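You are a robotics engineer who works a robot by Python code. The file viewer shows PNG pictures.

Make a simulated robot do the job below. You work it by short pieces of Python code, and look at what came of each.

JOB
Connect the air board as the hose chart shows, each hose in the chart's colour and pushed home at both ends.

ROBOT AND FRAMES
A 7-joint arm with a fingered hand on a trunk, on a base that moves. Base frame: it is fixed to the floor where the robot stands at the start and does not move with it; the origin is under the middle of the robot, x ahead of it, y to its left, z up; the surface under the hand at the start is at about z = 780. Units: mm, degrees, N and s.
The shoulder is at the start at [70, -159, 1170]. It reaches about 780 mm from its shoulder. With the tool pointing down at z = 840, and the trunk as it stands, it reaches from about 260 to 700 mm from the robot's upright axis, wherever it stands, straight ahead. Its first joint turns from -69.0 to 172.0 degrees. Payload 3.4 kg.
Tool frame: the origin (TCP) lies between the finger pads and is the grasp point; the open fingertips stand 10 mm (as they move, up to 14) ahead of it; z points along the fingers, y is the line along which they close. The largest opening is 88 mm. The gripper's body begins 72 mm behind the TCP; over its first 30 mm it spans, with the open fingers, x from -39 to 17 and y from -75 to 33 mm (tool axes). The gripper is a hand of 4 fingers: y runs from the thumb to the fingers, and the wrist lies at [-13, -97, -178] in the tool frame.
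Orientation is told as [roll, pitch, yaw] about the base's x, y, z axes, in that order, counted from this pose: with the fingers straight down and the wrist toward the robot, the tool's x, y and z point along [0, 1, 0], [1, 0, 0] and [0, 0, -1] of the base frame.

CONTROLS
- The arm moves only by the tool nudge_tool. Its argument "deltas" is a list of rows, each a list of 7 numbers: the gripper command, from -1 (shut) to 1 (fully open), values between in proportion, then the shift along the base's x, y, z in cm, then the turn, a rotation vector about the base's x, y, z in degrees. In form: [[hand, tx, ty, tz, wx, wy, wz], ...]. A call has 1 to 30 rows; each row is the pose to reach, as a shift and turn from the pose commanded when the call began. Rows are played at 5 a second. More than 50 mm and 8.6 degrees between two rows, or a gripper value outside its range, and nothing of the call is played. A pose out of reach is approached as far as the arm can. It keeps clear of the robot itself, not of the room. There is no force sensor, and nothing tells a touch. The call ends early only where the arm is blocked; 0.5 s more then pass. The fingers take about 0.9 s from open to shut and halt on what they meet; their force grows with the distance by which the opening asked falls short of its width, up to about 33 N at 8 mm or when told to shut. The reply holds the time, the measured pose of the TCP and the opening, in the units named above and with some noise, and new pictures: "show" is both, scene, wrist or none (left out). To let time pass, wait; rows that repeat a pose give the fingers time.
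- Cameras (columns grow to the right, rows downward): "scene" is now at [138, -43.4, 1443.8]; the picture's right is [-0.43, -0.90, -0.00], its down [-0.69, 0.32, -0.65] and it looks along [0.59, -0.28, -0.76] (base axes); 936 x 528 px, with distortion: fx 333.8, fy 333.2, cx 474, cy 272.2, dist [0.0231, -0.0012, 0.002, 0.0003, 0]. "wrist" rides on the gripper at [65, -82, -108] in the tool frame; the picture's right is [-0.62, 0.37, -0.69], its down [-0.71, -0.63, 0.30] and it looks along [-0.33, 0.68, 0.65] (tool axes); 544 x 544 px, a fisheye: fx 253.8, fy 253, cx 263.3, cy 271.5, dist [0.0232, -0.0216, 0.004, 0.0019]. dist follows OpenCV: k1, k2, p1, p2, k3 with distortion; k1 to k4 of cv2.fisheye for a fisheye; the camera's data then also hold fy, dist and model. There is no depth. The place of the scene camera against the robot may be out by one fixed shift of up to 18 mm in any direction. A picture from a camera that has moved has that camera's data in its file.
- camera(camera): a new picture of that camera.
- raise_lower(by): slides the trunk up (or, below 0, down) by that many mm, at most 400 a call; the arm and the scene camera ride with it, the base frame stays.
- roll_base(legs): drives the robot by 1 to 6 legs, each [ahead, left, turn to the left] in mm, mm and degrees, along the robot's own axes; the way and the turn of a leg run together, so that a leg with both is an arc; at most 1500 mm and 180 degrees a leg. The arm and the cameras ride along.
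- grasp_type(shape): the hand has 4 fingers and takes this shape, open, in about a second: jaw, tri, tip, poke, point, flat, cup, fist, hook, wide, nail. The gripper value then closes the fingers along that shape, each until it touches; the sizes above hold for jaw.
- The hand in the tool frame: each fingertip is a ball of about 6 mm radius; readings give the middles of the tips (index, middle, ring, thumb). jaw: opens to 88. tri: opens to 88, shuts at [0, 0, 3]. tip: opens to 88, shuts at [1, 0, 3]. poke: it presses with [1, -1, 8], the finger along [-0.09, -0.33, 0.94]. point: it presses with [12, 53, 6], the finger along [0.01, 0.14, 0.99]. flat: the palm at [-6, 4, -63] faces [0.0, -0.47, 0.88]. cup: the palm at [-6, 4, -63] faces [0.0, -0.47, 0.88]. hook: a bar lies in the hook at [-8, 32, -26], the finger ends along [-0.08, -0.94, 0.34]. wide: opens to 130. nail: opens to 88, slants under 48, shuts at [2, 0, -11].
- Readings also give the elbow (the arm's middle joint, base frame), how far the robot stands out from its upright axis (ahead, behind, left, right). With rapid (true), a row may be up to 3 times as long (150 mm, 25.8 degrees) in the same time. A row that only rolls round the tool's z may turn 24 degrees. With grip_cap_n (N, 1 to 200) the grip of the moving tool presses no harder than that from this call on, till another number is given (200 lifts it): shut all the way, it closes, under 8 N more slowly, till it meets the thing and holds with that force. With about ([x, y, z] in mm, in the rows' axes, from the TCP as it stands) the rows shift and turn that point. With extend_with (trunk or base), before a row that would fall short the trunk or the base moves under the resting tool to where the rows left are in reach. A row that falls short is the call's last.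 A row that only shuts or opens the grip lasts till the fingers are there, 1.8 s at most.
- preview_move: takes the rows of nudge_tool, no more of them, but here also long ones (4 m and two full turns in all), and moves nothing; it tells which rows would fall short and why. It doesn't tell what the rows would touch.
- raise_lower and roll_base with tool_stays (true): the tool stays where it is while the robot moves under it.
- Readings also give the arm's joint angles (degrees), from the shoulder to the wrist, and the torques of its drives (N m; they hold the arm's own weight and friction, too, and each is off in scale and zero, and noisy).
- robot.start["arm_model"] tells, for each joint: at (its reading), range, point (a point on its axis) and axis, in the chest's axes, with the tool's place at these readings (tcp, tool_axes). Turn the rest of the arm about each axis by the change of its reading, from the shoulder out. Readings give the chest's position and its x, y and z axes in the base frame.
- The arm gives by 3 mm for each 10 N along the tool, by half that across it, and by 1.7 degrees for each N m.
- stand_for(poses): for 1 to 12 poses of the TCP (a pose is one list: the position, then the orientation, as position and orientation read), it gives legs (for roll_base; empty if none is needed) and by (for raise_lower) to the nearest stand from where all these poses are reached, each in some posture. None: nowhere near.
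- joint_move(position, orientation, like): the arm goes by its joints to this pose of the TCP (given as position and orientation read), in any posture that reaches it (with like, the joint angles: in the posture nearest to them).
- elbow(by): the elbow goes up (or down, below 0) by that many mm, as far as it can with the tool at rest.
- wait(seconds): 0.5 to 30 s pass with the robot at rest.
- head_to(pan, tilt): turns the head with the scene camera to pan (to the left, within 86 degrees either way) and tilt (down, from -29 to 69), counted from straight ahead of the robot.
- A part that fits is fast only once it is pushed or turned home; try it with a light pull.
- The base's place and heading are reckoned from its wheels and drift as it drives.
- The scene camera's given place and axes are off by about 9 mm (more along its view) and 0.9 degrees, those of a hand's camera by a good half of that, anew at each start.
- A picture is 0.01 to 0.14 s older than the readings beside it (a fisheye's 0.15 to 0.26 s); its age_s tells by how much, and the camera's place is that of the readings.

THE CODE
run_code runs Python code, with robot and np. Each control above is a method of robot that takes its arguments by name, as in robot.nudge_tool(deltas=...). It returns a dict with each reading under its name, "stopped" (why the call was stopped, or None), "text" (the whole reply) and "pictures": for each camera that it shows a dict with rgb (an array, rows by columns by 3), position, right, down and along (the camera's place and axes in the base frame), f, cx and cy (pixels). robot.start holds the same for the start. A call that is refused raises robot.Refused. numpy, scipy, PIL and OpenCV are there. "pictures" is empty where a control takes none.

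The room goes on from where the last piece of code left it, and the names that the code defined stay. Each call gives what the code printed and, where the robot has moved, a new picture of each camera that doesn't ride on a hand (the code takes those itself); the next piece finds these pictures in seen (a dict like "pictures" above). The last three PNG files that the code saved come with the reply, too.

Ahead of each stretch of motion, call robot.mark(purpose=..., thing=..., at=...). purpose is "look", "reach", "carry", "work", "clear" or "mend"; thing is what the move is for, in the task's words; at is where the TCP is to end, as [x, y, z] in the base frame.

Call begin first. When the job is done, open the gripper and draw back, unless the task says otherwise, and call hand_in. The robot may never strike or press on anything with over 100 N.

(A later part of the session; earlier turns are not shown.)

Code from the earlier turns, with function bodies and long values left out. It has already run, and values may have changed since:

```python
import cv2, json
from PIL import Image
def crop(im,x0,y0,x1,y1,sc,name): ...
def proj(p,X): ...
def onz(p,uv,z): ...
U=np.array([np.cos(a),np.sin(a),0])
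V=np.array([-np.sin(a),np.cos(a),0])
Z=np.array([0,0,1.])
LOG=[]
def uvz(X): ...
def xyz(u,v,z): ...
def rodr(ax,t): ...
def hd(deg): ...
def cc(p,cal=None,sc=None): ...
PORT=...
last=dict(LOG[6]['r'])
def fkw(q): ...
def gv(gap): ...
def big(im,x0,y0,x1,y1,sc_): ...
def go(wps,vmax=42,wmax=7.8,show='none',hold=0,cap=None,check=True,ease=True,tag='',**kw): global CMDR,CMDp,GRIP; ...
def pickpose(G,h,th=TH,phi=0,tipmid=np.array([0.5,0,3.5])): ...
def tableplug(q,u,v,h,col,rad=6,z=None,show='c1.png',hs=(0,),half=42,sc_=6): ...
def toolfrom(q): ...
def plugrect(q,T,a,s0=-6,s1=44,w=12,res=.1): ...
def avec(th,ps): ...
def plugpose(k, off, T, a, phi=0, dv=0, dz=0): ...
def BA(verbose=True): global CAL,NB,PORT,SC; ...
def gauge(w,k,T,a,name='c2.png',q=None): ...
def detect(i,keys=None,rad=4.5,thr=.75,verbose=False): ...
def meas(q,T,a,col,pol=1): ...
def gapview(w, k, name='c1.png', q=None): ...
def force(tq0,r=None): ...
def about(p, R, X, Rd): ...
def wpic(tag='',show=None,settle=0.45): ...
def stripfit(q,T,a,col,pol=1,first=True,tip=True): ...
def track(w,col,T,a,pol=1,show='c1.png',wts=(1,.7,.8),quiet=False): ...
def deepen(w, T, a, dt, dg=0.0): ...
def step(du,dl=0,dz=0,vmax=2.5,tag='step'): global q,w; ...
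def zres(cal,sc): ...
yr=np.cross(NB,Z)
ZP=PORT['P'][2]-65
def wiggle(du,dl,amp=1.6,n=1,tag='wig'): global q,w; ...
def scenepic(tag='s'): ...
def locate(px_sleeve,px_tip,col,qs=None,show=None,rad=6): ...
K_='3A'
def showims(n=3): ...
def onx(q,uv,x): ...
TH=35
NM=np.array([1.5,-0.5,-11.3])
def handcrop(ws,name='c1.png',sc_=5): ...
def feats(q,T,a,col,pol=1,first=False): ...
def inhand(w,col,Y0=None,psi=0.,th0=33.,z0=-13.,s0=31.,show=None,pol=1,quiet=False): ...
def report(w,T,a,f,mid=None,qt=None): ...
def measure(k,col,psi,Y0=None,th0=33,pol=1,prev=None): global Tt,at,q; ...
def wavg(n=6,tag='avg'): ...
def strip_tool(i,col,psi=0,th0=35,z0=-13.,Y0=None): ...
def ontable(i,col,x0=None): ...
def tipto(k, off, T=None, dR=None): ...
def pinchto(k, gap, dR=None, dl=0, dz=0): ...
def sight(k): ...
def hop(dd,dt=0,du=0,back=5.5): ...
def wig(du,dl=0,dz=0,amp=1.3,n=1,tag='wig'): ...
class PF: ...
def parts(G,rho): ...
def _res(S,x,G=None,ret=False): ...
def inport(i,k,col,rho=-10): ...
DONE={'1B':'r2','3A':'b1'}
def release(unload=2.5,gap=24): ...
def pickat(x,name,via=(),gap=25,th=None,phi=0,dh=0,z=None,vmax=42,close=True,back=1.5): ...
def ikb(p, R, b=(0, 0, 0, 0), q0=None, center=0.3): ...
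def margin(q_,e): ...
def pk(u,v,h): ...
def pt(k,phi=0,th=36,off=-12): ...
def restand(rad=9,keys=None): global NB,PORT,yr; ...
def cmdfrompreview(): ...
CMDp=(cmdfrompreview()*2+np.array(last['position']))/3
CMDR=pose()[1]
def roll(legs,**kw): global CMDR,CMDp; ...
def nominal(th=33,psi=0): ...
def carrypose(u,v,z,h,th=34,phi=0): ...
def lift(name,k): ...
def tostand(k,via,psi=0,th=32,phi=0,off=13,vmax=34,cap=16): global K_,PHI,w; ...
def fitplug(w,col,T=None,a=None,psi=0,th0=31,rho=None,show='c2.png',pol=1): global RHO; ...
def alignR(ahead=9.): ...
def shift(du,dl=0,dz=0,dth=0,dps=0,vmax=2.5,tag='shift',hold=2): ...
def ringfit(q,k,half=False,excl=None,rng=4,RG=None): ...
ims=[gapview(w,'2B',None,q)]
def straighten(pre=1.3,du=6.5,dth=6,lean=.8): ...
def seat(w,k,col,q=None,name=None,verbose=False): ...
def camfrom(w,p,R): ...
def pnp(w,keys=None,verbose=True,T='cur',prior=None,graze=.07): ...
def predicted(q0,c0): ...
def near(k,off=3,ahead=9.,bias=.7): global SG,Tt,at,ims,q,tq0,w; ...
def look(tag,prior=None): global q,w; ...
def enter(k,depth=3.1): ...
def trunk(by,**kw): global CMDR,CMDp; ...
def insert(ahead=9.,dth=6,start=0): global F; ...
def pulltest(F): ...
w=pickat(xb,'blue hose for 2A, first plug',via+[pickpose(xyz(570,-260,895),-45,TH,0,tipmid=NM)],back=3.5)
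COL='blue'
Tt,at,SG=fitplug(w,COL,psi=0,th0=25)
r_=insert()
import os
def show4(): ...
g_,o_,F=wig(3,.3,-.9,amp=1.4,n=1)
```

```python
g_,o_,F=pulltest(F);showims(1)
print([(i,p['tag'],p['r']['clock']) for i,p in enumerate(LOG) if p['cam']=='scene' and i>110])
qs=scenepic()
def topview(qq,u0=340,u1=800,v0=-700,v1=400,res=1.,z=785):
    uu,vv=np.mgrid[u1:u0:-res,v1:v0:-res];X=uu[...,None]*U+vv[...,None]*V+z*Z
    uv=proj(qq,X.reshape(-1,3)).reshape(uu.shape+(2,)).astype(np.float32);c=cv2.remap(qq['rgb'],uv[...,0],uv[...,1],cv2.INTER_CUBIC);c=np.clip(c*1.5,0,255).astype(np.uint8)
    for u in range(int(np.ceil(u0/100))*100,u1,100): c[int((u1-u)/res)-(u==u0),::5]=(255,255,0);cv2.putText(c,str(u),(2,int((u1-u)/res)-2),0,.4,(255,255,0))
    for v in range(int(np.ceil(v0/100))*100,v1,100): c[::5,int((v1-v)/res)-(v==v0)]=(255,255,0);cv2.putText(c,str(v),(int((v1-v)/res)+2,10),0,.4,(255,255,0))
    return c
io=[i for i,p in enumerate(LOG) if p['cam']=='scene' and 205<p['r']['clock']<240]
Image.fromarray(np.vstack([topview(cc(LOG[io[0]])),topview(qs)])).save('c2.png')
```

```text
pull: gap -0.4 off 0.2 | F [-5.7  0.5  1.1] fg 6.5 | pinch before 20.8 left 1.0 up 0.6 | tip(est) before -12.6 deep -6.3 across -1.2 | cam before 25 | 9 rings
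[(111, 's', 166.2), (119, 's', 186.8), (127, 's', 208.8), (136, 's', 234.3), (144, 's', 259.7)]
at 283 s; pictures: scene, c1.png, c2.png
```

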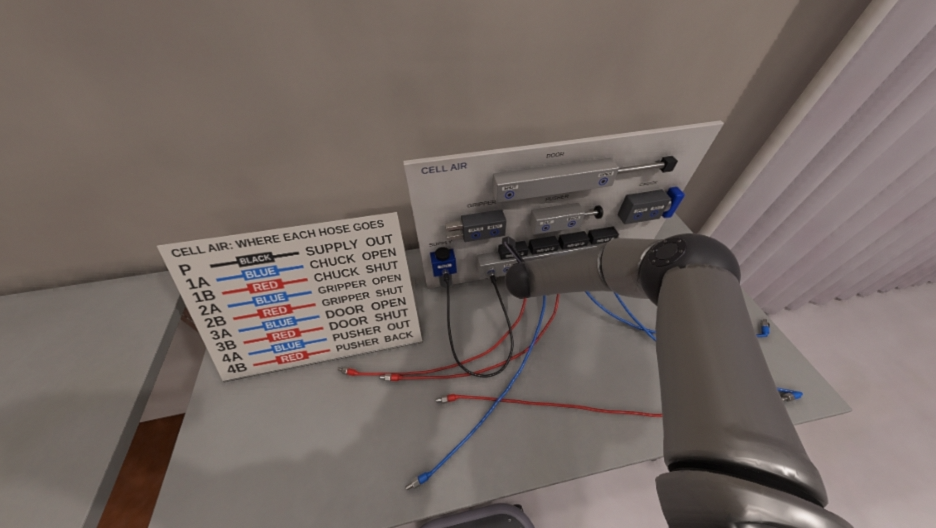

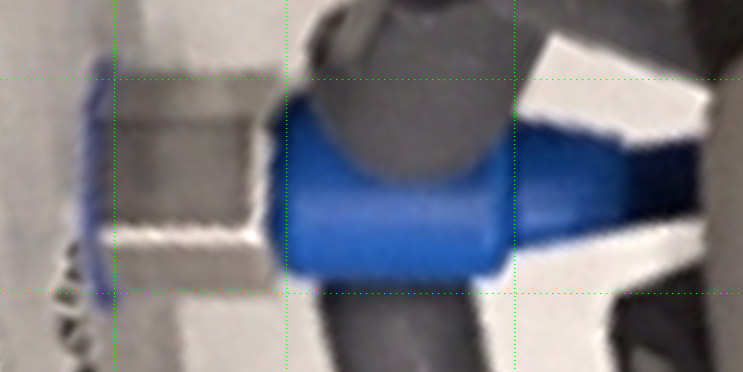

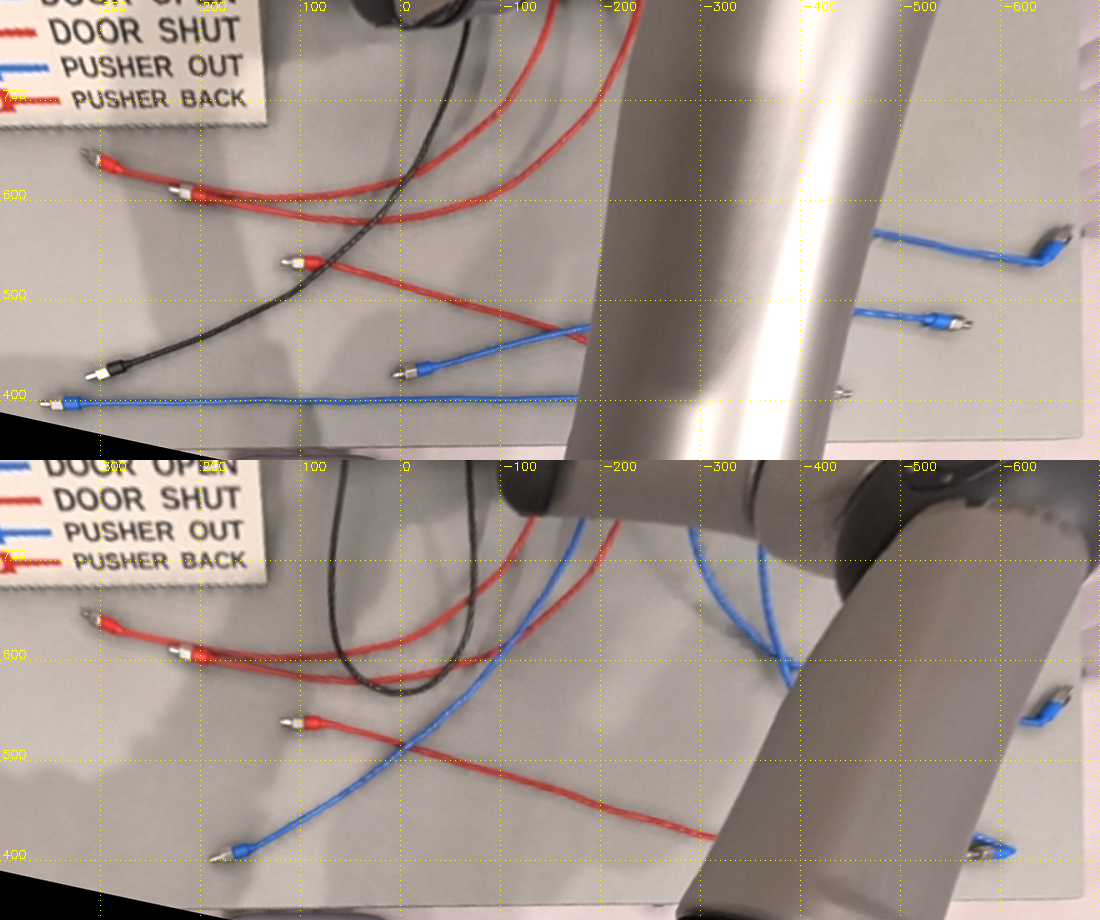

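```python
DONE['2A']='b3'
def hoverat(x,name,col,via=(),gap=25,th=None,rad=10,hs=(-10,0,10),z=None,vmax=42):
    global w
    pg,Rg=pickpose(xyz(x[0],x[1],(z or ZP)-1.0)-3*hd(x[2]),x[2],th or TH,0,tipmid=NM)
    robot.mark(purpose='reach',thing=name,at=list(pg))
    go(list(via)+[(pg+45*Z-18*hd(x[2]),Rg,gv(gap))],vmax=vmax,hold=3);w=wpic('hover '+name,settle=0)
    qq=camfrom(w,.5*(CMDp+toolfrom(cc(w))[0]),toolfrom(cc(w))[1]);x2,s_=tableplug(qq,*x,col,rad=rad,hs=hs,show='c2.png',half=50,sc_=5,z=z);print('plug',x2,s_);return x2
def pickdown(x,name,gap=25,th=None,back=3.,z=None,phi=0):
    pg,Rg=pickpose(xyz(x[0],x[1],(z or ZP)-1.0)-back*hd(x[2]),x[2],th or TH,phi,tipmid=NM)
    go([(pg+12*Z,Rg,gv(gap))],vmax=20);go([(pg,Rg)],vmax=7,hold=1);print('lag',uvz(np.array(last['position'])-CMDp))
    go([(pg,Rg,-1)],hold=2,cap=8);print('gripped',last['finger_gap'],last['fingertips'][0],last['fingertips'][3])
    return wpic('grip '+name,settle=0)
via=release(unload=2.5)
xr=hoverat([409,-421,-92],'red hose for 3B, first plug','red',via+[pickpose(xyz(590,-280,895),-45,TH,0,tipmid=NM)]);crop(w['rgb'],0,0,544,544,1.5,'w0.png')
```

```text
plug [ 410.4 -418.7  -96. ] 0.27
at 288 s; pictures: scene, c2.png, w0.png
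```

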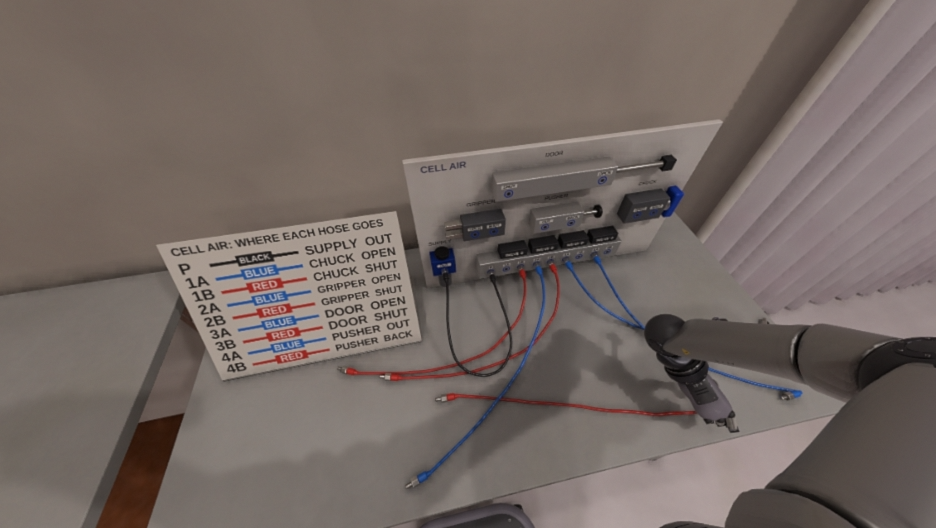

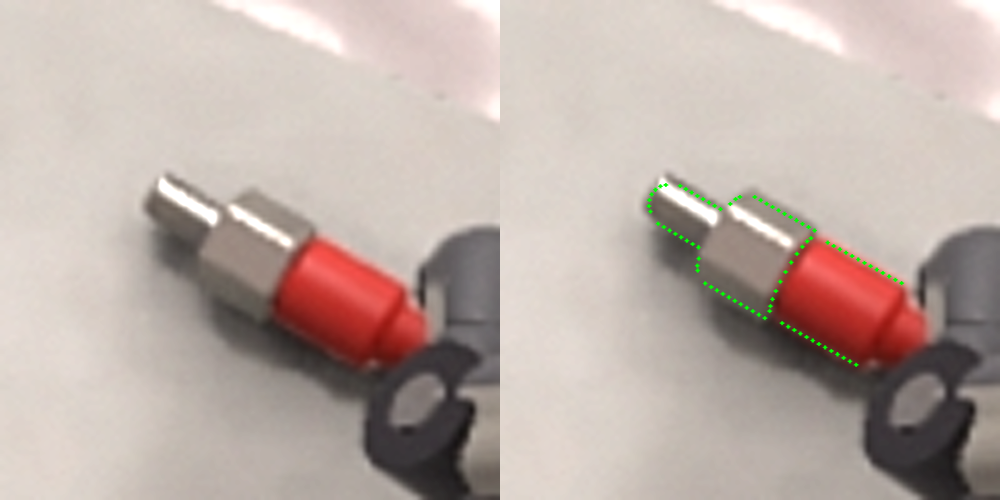

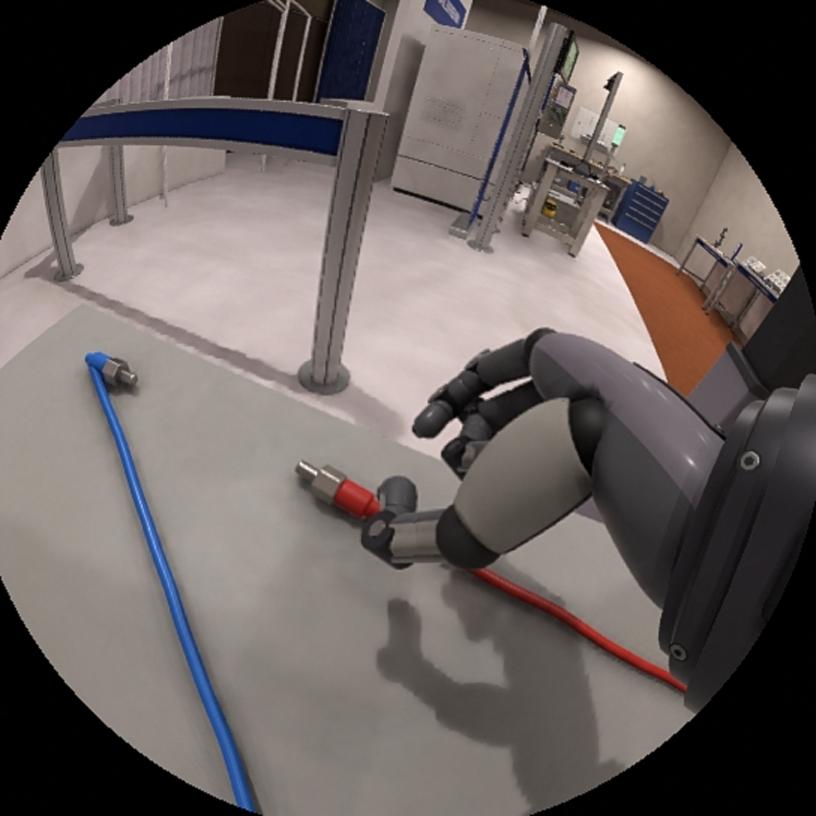

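```python
xr[2]=-98
w=pickdown(xr,'red hose for 3B',back=2.5);handcrop([w])
COL='red'
lift('red hose for 3B, first plug','3B')
tostand('3B',[carrypose(480,-425,850,-70),carrypose(590,-385,878,-32,32),carrypose(685,-295,875,-4,30)],psi=0,th=29)
crop(w['rgb'],0,0,544,544,1.5,'w0.png')
Tt,at,SG=fitplug(w,COL,psi=0,th0=25);q=gauge(w,K_,Tt,at,name=None)
```

```text
lag [1.5 0.3 2.7]
gripped 7.5 [2.9, 7.8, -10.1] [2.1, -12.9, -12.1]
lifted fg 7.4
fg 6.5 [2.8, 7.7, -9.8] [3.7, -12.4, -12.4] lag [-0.  -0.2  2. ]
fit [ 0.2  0.2  1.5  0.2 -2.7 -1. ] cost 3.6 | depth by y -1.9 by z -3.8 -> -2.1 | T [31.5 -3.9 -0.8] G [  2.5  -2.9 -11. ] s 30.8 th 19.4 psi -1.8
pnp 2A 0.95 (0.0,-0.0) 2B 0.96 (-0.1,0.1) 3A 0.95 (0.2,-0.0) 3B 0.95 (0.0,0.0) 4A 0.89 (-0.3,0.4) 4B 0.93 (-0.0,-0.2) CO 0.96 (-0.1,0.1) | d [-0.92 -0.84 -1.39] [0.02 0.08 0.1 ]
tip to port 3B: before face 13.6, left -0.9, up 5.1; axis left 2.0 deg, up 9.4 deg
at 298 s; pictures: scene, c1.png, w0.png, c2.png
```

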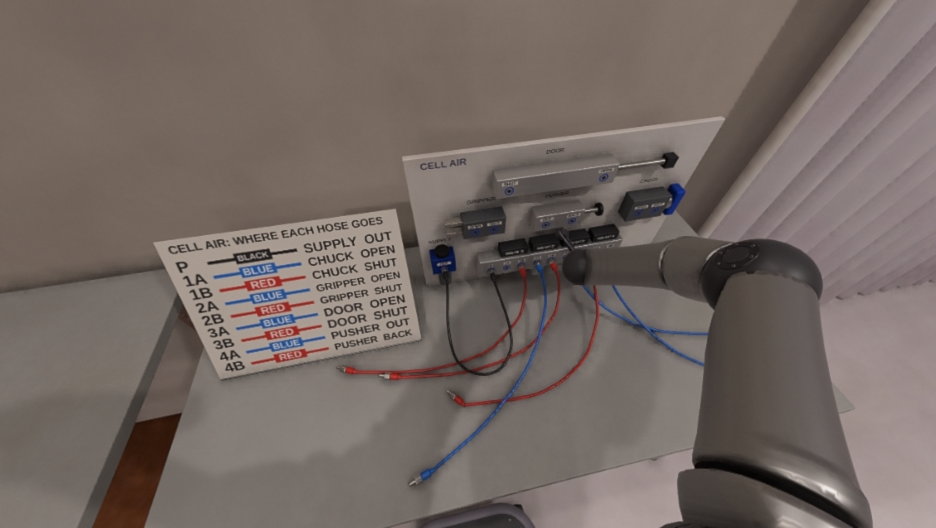

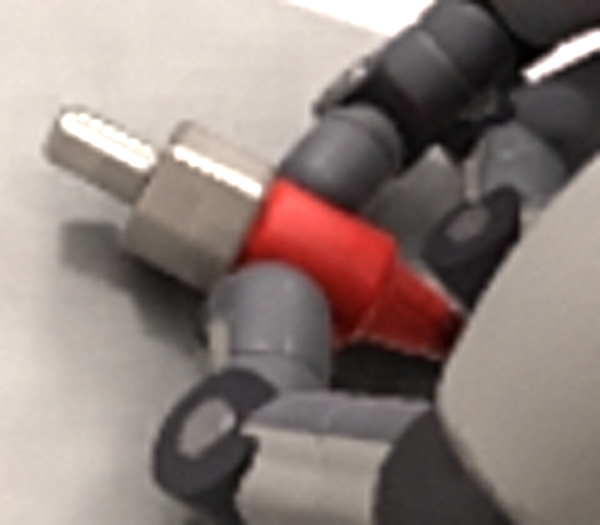

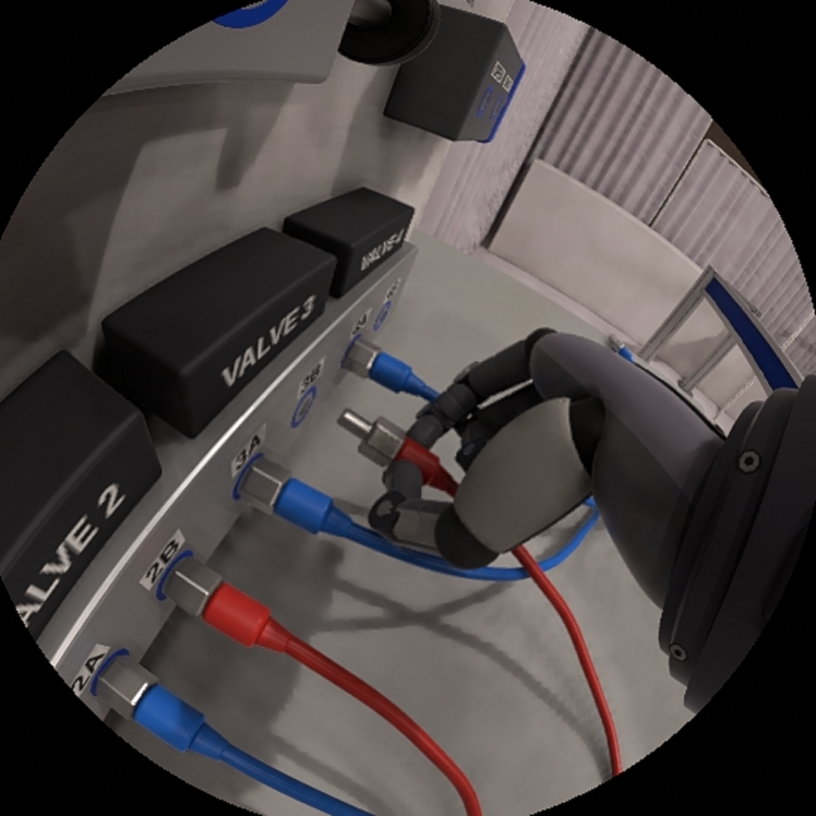

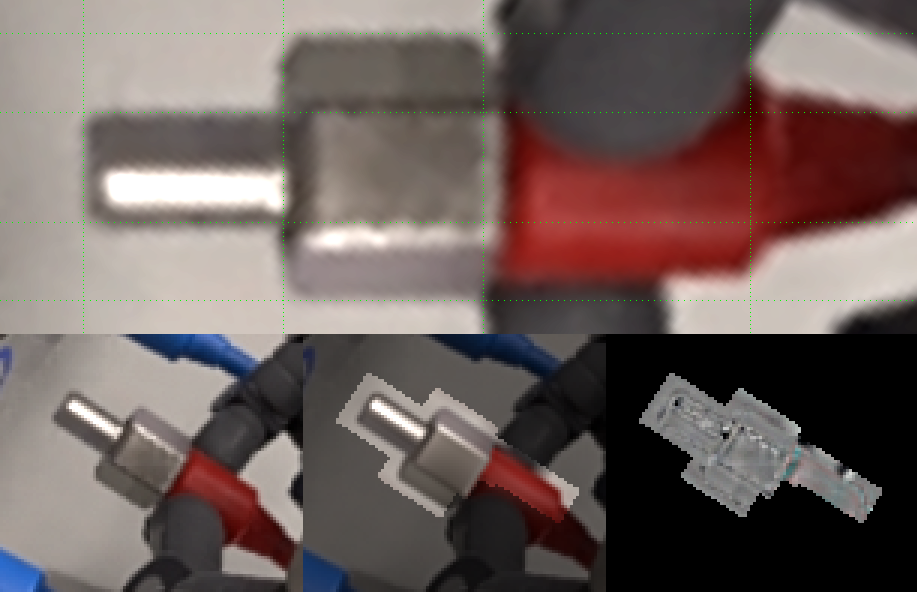

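```python
r_=insert();print(r_)
if r_=='home': g_,o_,F=pulltest(F)
show4()
```

```text
lean kept 7.5 deg
fit [-0.1 -0.2  2.6 -0.2 -0.6  0.5] cost 3.7 | depth by y -2.7 by z -4.3 -> -2.6 | T [31.5 -3.4 -0.5] G [  2.5  -2.8 -11. ] s 30.8 th 19.9 psi -1.2
depth change 0.5
pnp 2A 0.95 (0.1,0.0) 2B 0.94 (-0.1,0.0) 3A 0.94 (0.1,0.1) 3B 0.88 (-0.0,0.0) 4A 0.86 (-0.4,0.2) 4B 0.93 (0.0,-0.3) CO 0.94 (0.2,0.2) | d [-0.26  0.33 -0.14] [ 0.01 -0.04  0.01]
tip to port 3B: before face 3.0, left 0.0, up -0.3; axis left 4.3 deg, up 5.7 deg
enter: gap 10.8 off 0.6 | F [ 2.6  0.7 -0.6] fg 5.9 | pinch before 28.5 left -1.9 up -3.5 | tip(est) before -2.0 deep 0.0 across 0.6 | cam before 20 | 7 rings
straighten: gap 6.6 off -0.0 | F [7.8 3.5 0.6] fg 5.3 | pinch before 24.4 left -0.8 up -0.9 | tip(est) before -5.6 deep -5.5 across -1.5 | cam before 29 | 8 rings
wig: gap 5.1 off -0.6 | F [17.6  5.6 -1.8] fg 5.6 | pinch before 20.9 left -0.9 up 0.2 | tip(est) before -9.1 deep -6.3 across -2.3 | cam before 25 | 7 rings
wig?
at 304 s; pictures: scene, c1.png
```

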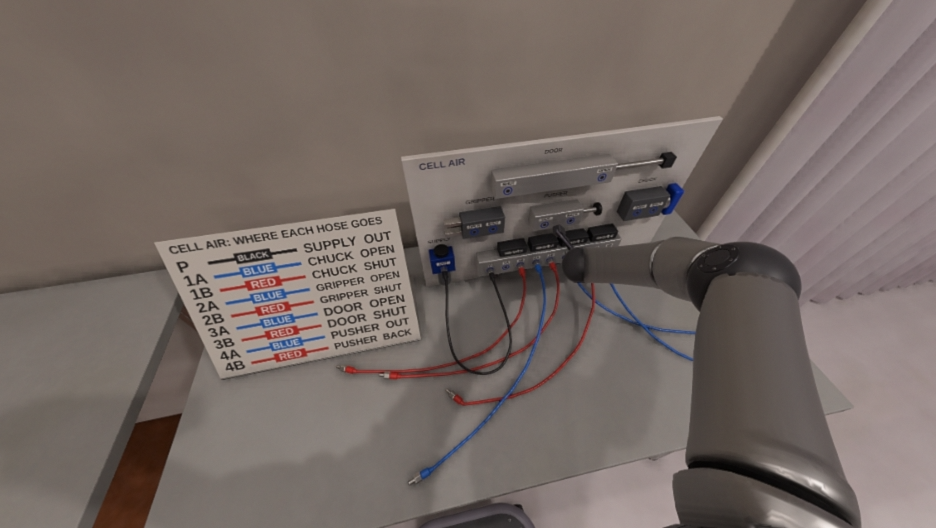

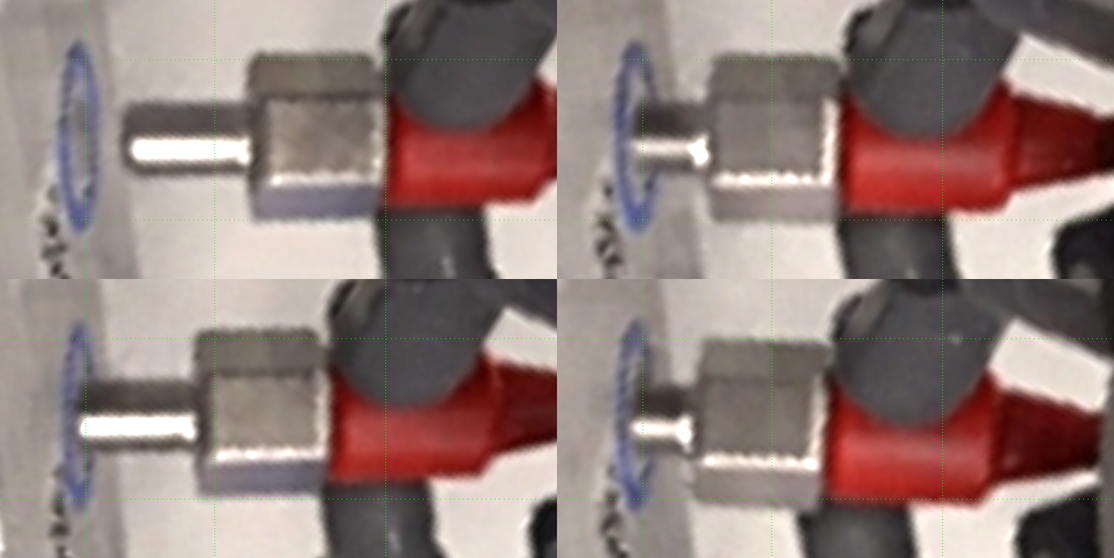

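```python
g_,o_,F=wig(0,2.0,0,amp=1.4,n=1);showims(2)
```

```text
wig: gap 4.2 off -0.4 | F [16.4  6.  -2.8] fg 5.6 | pinch before 20.5 left 0.2 up 0.7 | tip(est) before -9.5 deep -7.4 across -1.8 | cam before 25 | 8 rings
at 306 s; pictures: scene, c1.png
```

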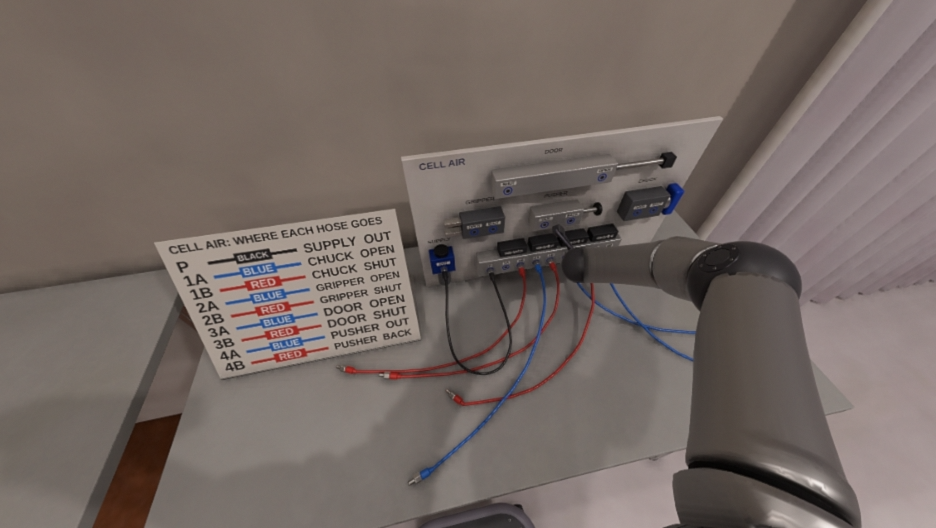

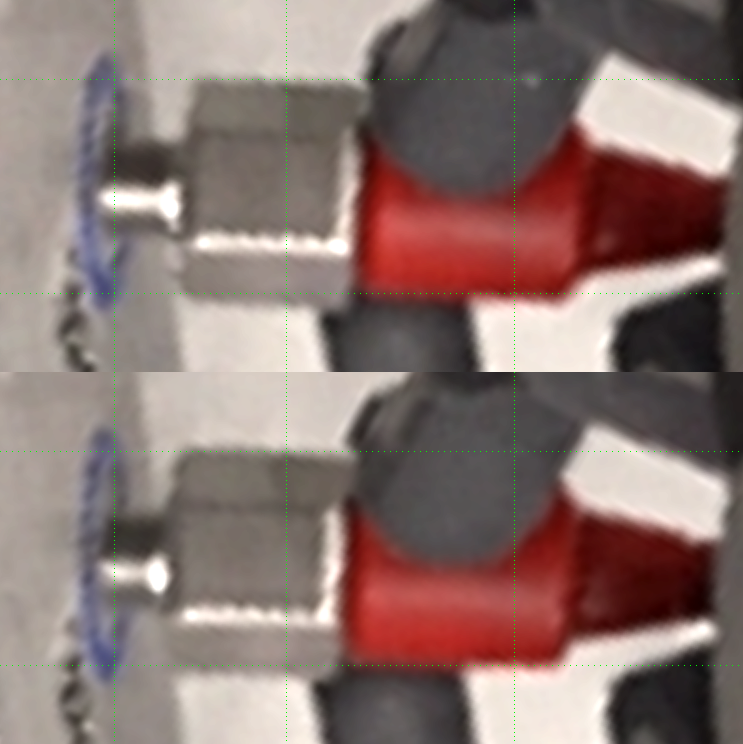

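```python
g_,o_,F=wig(0.3,.4,-1.6,amp=1.4,n=1);showims(2)
```

```text
wig: gap 4.0 off -0.3 | F [16.9  7.2 -4. ] fg 5.7 | pinch before 20.3 left 0.4 up 0.3 | tip(est) before -9.7 deep -7.2 across -1.5 | cam before 25 | 8 rings
at 307 s; pictures: scene, c1.png
```

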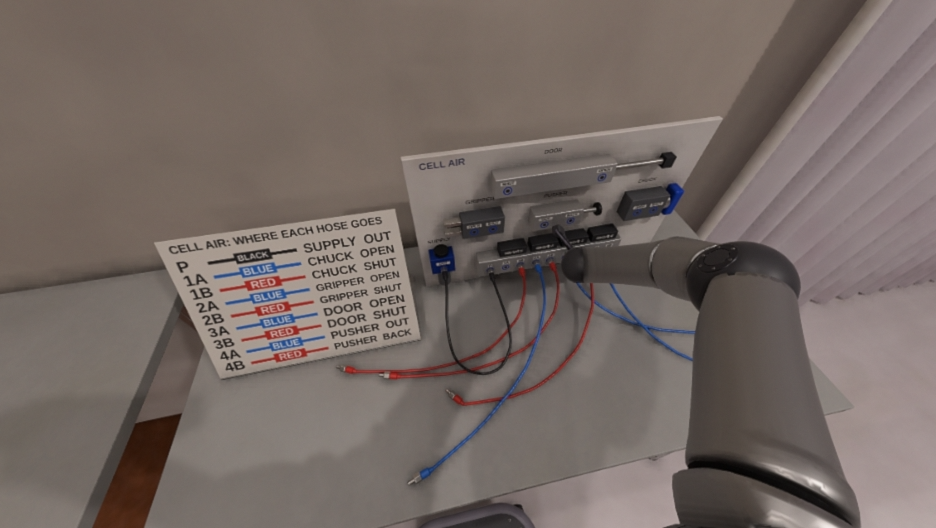

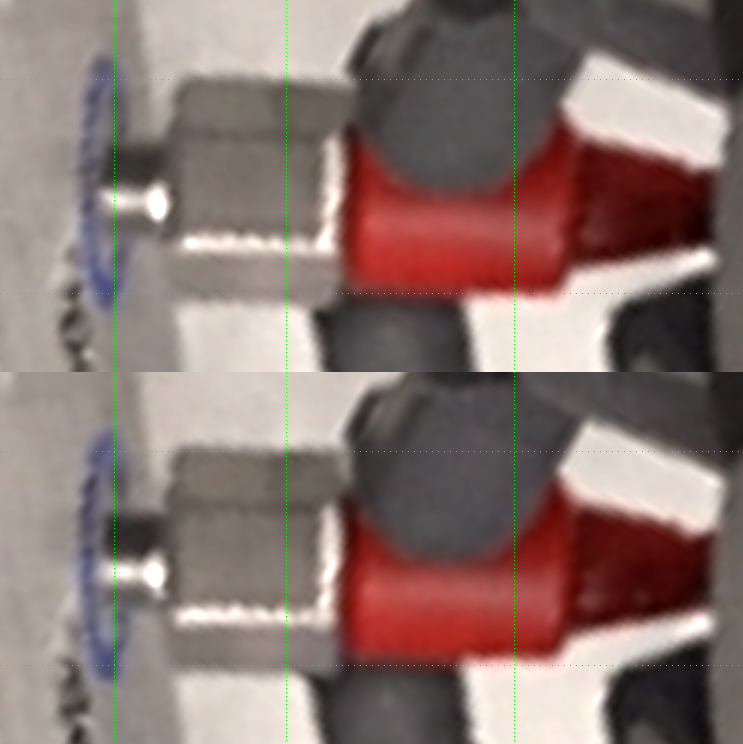

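```python
def lean(g):
    T=PORT[K_]+(12.3-g)*NB;P=PF(q,T,NB.copy(),smin=12.3-g+2);x=P.fit([0,0,0,0,0,RHO],6);print('in port: across %.1f deep %.1f | turn in picture %.1f lean %.1f roll %.1f'%(x[1],x[2],x[3],x[4],x[5]),'cost %.1f'%P.cost);return x
lean(g_)
c=big(w['rgb'],150,240,370,420,5);Image.fromarray(np.clip(c*1.8,0,255).astype(np.uint8)).save('c1.png');print(last['fingertips'])
```

```text
in port: across -0.3 deep 4.3 | turn in picture 1.4 lean 0.2 roll 1.3 cost 3.9
[[1.8, 9.2, -9.2], [-7.2, -2.6, -50.3], [-20.9, -2.9, -55.5], [-0.2, -11.1, -11.8]]
at 307 s; pictures: c1.png
```

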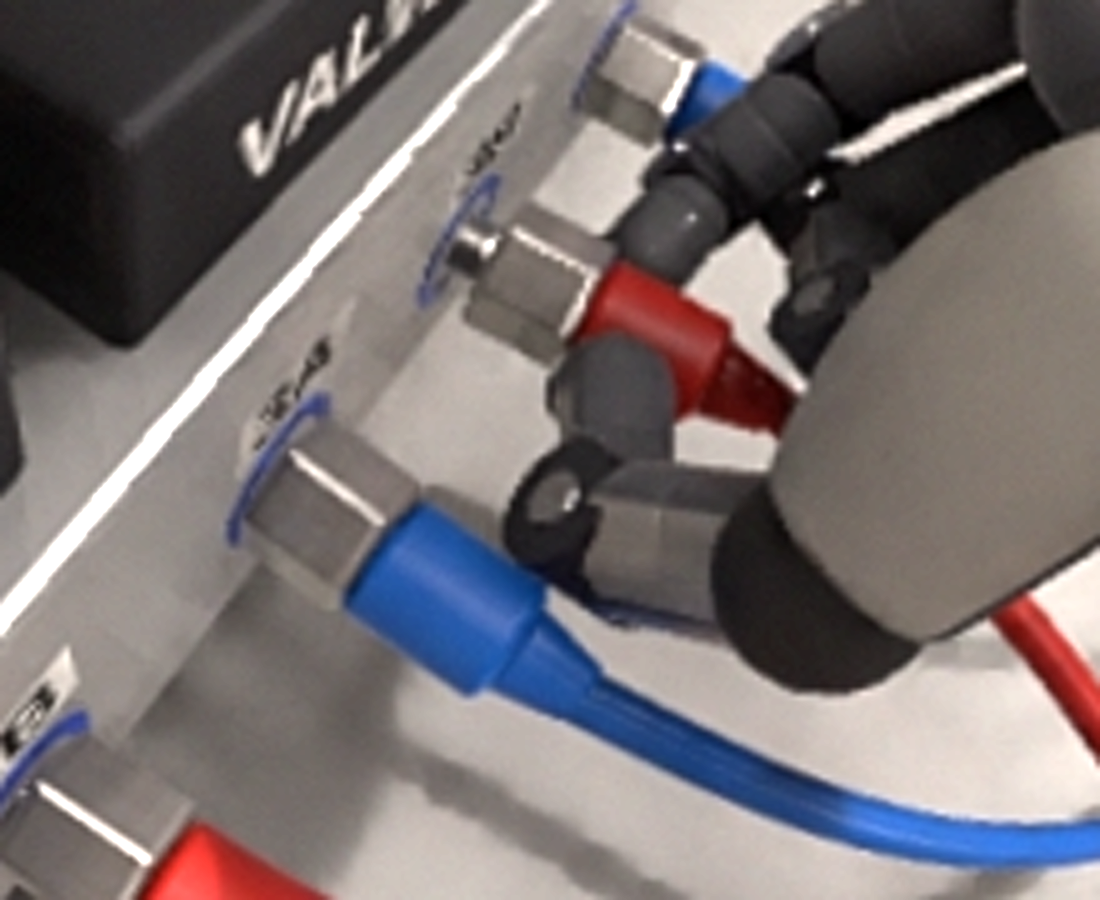

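```python
def rollabout(dphi,du=0,dl=0,dz=0):
    X=CMDp+CMDR@(Tt-SG*at);p,R=about(CMDp,CMDR,X,rodr(NB,np.radians(dphi)));go([(p+du*NB-dl*yr+dz*Z,R)],vmax=2.5,wmax=2.5,ease=False)
rollabout(7,-1,-1.0,1.2)
g_,o_,F=wig(1.5,0,0,amp=1.3,n=1);showims(2)
```

```text
wig: gap 1.3 off 0.9 | F [15.1  2.7 -2.3] fg 6.7 | pinch before 18.7 left 2.3 up 0.2 | tip(est) before -11.4 deep -8.0 across 0.2 | cam before 23 | 7 rings
at 310 s; pictures: scene, c1.png
```

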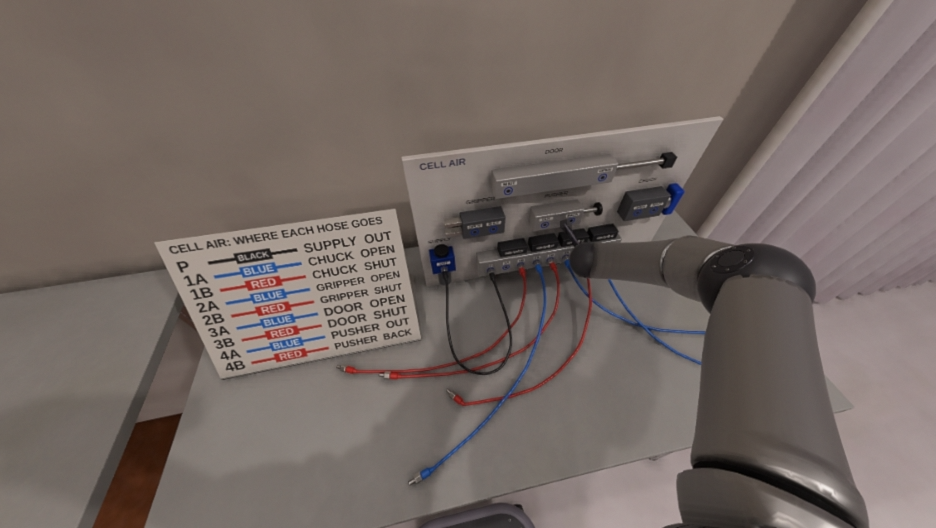

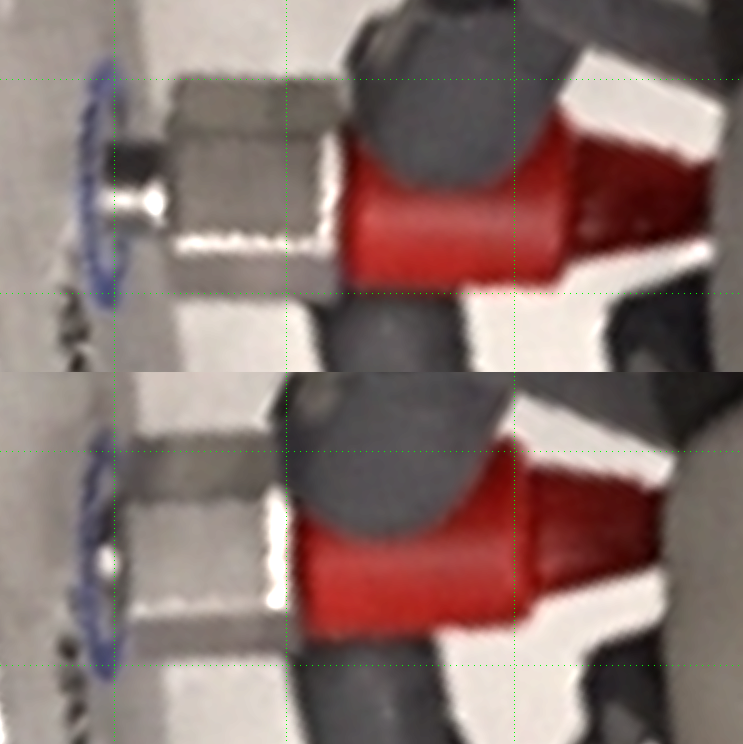

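```python
g_,o_,F=wig(.5,-1.6,.8,amp=1.1,n=1)
if g_<.35: g_,o_,F=pulltest(F)
showims(2)
```

```text
wig: gap 0.8 off 0.9 | F [14.8  0.3 -3.2] fg 6.5 | pinch before 18.1 left 1.9 up 0.4 | tip(est) before -11.9 deep -8.0 across -0.2 | cam before 23 | 7 rings
at 311 s; pictures: scene, c1.png
```

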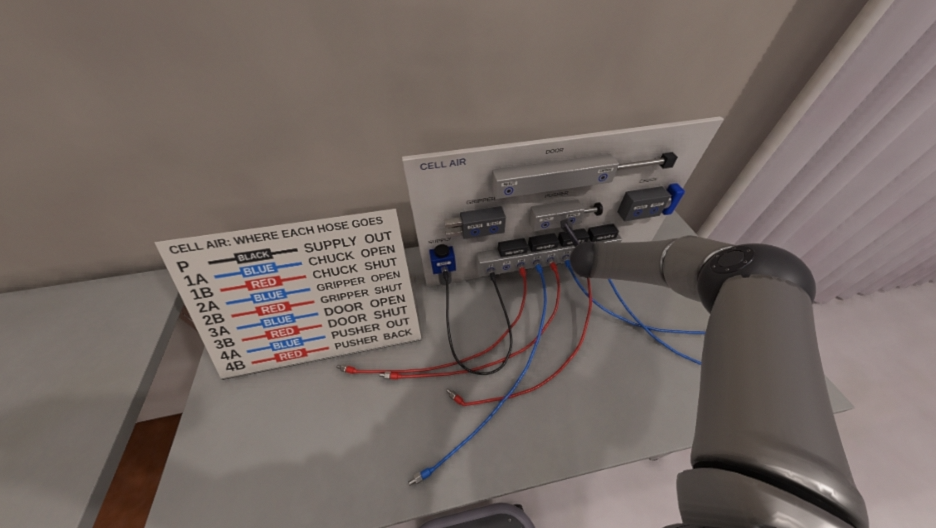

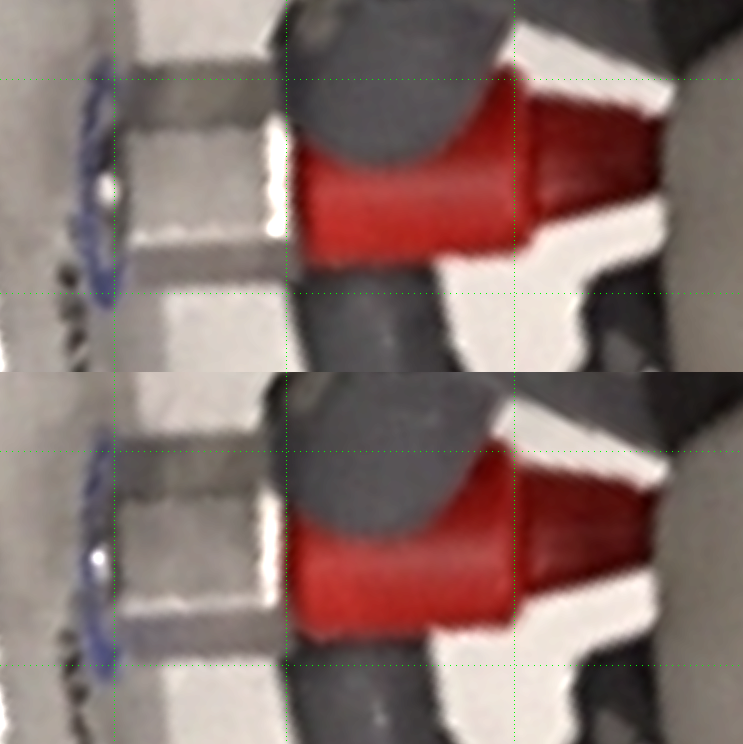

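```python
lean(g_)
c=big(w['rgb'],170,220,370,400,5);Image.fromarray(np.clip(c*1.8,0,255).astype(np.uint8)).save('c1.png');print(last['fingertips'])
p,R=toolfrom(q)
for k in('3A','4A'): print(k,[R.T@(PORT[k]-s*NB-p) for s in(6,20,28,40)])
```

```text
in port: across 0.5 deep -1.0 | turn in picture 2.2 lean 0.9 roll 0.1 cost 4.9
[[1.8, 9.2, -9.2], [-7.2, -2.6, -50.3], [-20.9, -2.9, -55.5], [3.4, -12.0, -11.7]]
3A [array([ 13. , -35.5,   0.4]), array([  1.2, -36.7,  -7. ]), array([ -5.6, -37.4, -11.3]), array([-15.7, -38.4, -17.6])]
4A [array([ 12. ,  39.8, -10. ]), array([  0.2,  38.6, -17.4]), array([ -6.5,  37.9, -21.7]), array([-16.7,  36.9, -28.1])]
at 311 s; pictures: c1.png
```

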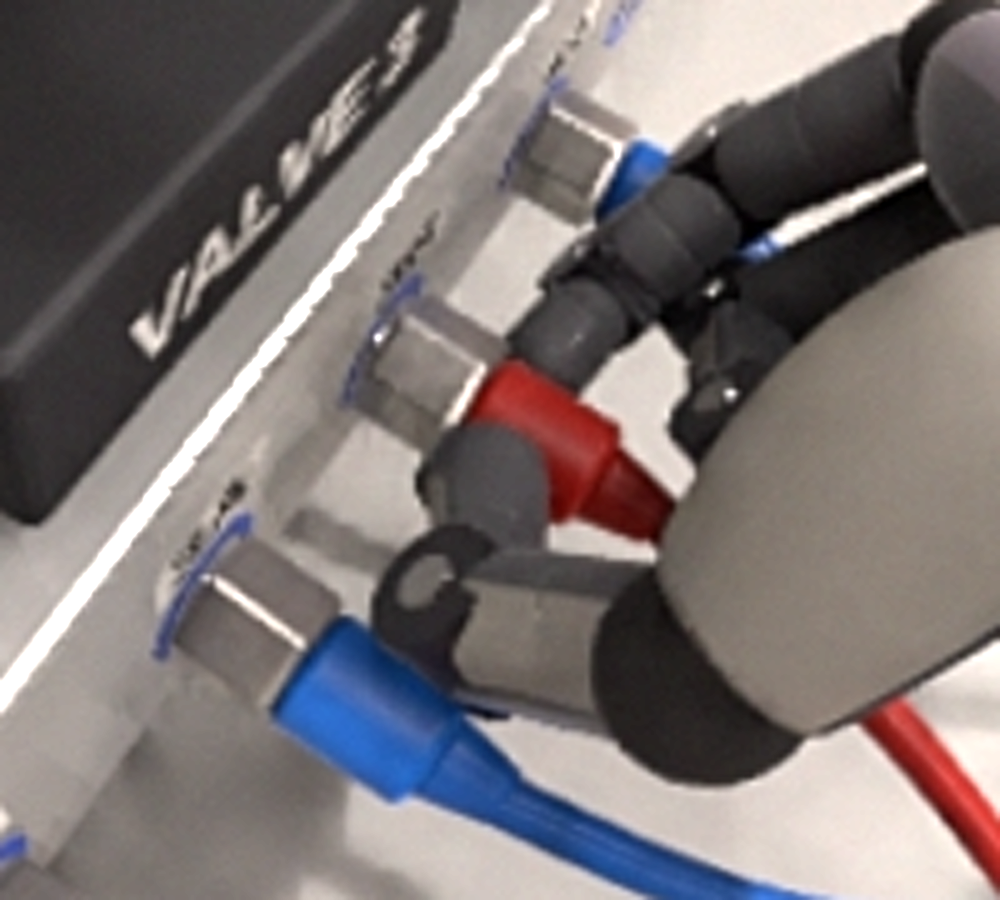

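```python
rollabout(-3,0,-.4,.6)
g_,o_,F=wig(1.5,0,0,amp=1.1,n=1)
if g_<.1: g_,o_,F=pulltest(F)
showims(2)
```

```text
wig: gap -0.2 off 0.4 | F [14.6  1.7 -1.5] fg 6.1 | pinch before 17.0 left 0.9 up 0.8 | tip(est) before -13.0 deep -7.8 across -1.2 | cam before 22 | 7 rings
pull: gap -0.4 off 0.5 | F [-4.5  3.1  2.6] fg 5.7 | pinch before 18.7 left 0.7 up 0.7 | tip(est) before -11.2 deep -7.8 across -1.4 | cam before 24 | 8 rings
at 315 s; pictures: scene, c1.png
```

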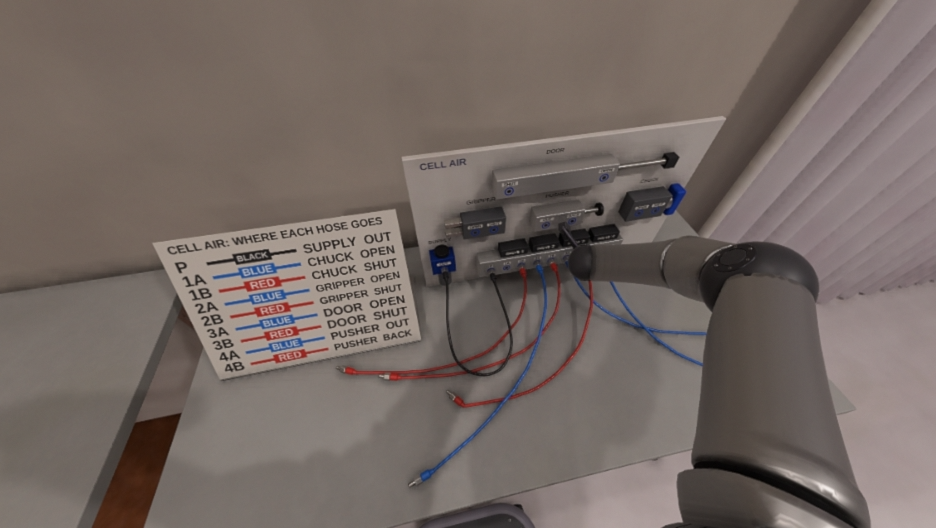

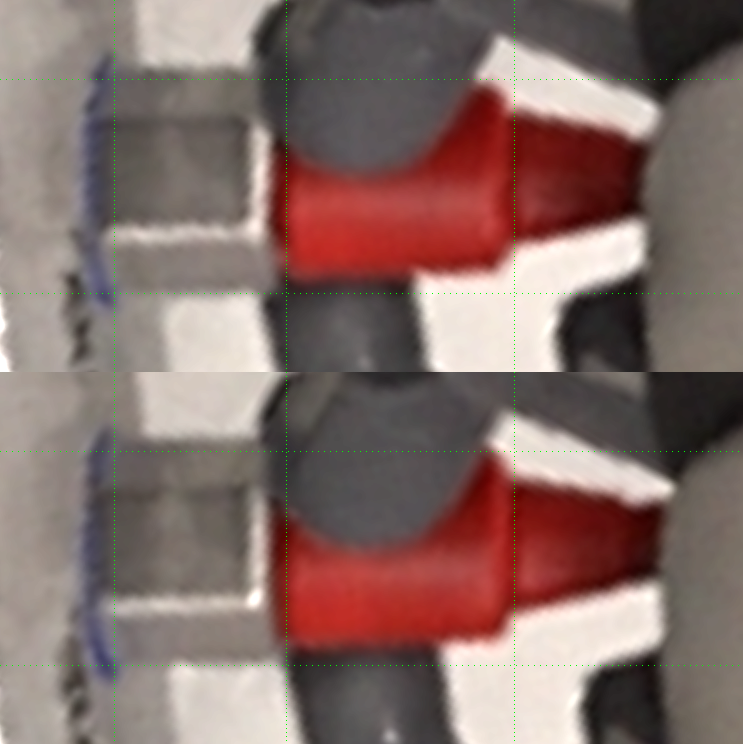

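```python
DONE['3B']='r4'
wh=[p for p in LOG if p['tag'].startswith('hover red hose for 3B')][-1];qq=cc(wh)
print('posts',uvz(onz(qq,np.array([(324,377),(67,272),(120,220),(480,245),(5,280),(100,195),(395,190)])/1.5,0)))
print(robot.start['stands out'],last['stands out'],robot.start['position'])
qs=scenepic();print('base front',uvz(onz(qs,[(425,520),(470,508),(515,504),(530,520)],300)),uvz(onz(qs,[(470,508)],200)),uvz(onz(qs,[(470,508)],400)),'robot',uvz(np.r_[last['robot x, y, heading'][:2],0]))
print('wall foot',uvz(onz(qs,[(790,305),(850,295),(930,283)],0)))
print([(i,p['tag'],p['r']['head pan, tilt'],p['r']['robot x, y, heading']) for i,p in enumerate(LOG[:16]) if p['cam']=='scene'])
Image.fromarray(np.vstack([LOG[i]['rgb'] for i in range(6) if LOG[i]['cam']=='scene'][:3])).save('c1.png')
```

```text
posts [[ -429.1  -787.     -0. ]
 [ -418.1 -2481.8     0. ]
 [-1087.3 -2839.4     0. ]
 [-2365.8  -498.5    -0. ]
 [ -157.6 -2935.7     0. ]
 [-1445.7 -3691.9     0. ]
 [-3151.7 -1480.      0. ]]
[333.0, 225.0, 226.0, 494.0] [624.0, 235.0, 249.0, 429.0] [269.1, -439.2, 1159.4]
base front [[379.3 214.6 300. ]
 [380.4  85.6 300. ]
 [363.8 -43.1 300. ]
 [320.7 -74.2 300. ]] [[386.7  86.  200. ]] [[374.   85.2 400. ]] robot [159.2 101.1   0. ]
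wall foot [[  919.2 -1682.4     0. ]
 [  914.3 -2023.      0. ]
 [  901.2 -2482.1     0. ]]
[(0, 'start', [-25.2, 49.5], [-3.4, -1.4, -0.0]), (2, 'down', [-10.0, 68.8], [-3.4, -1.4, -0.0]), (3, 'hand', [-42.1, 42.0], [-3.4, -1.4, -0.0]), (5, 'stand1', [-12.0, 52.0], [148.4, -82.9, -16.1]), (14, '4B stand b', [-12.0, 52.0], [148.4, -82.9, -16.1])]
at 315 s; pictures: c1.png
```

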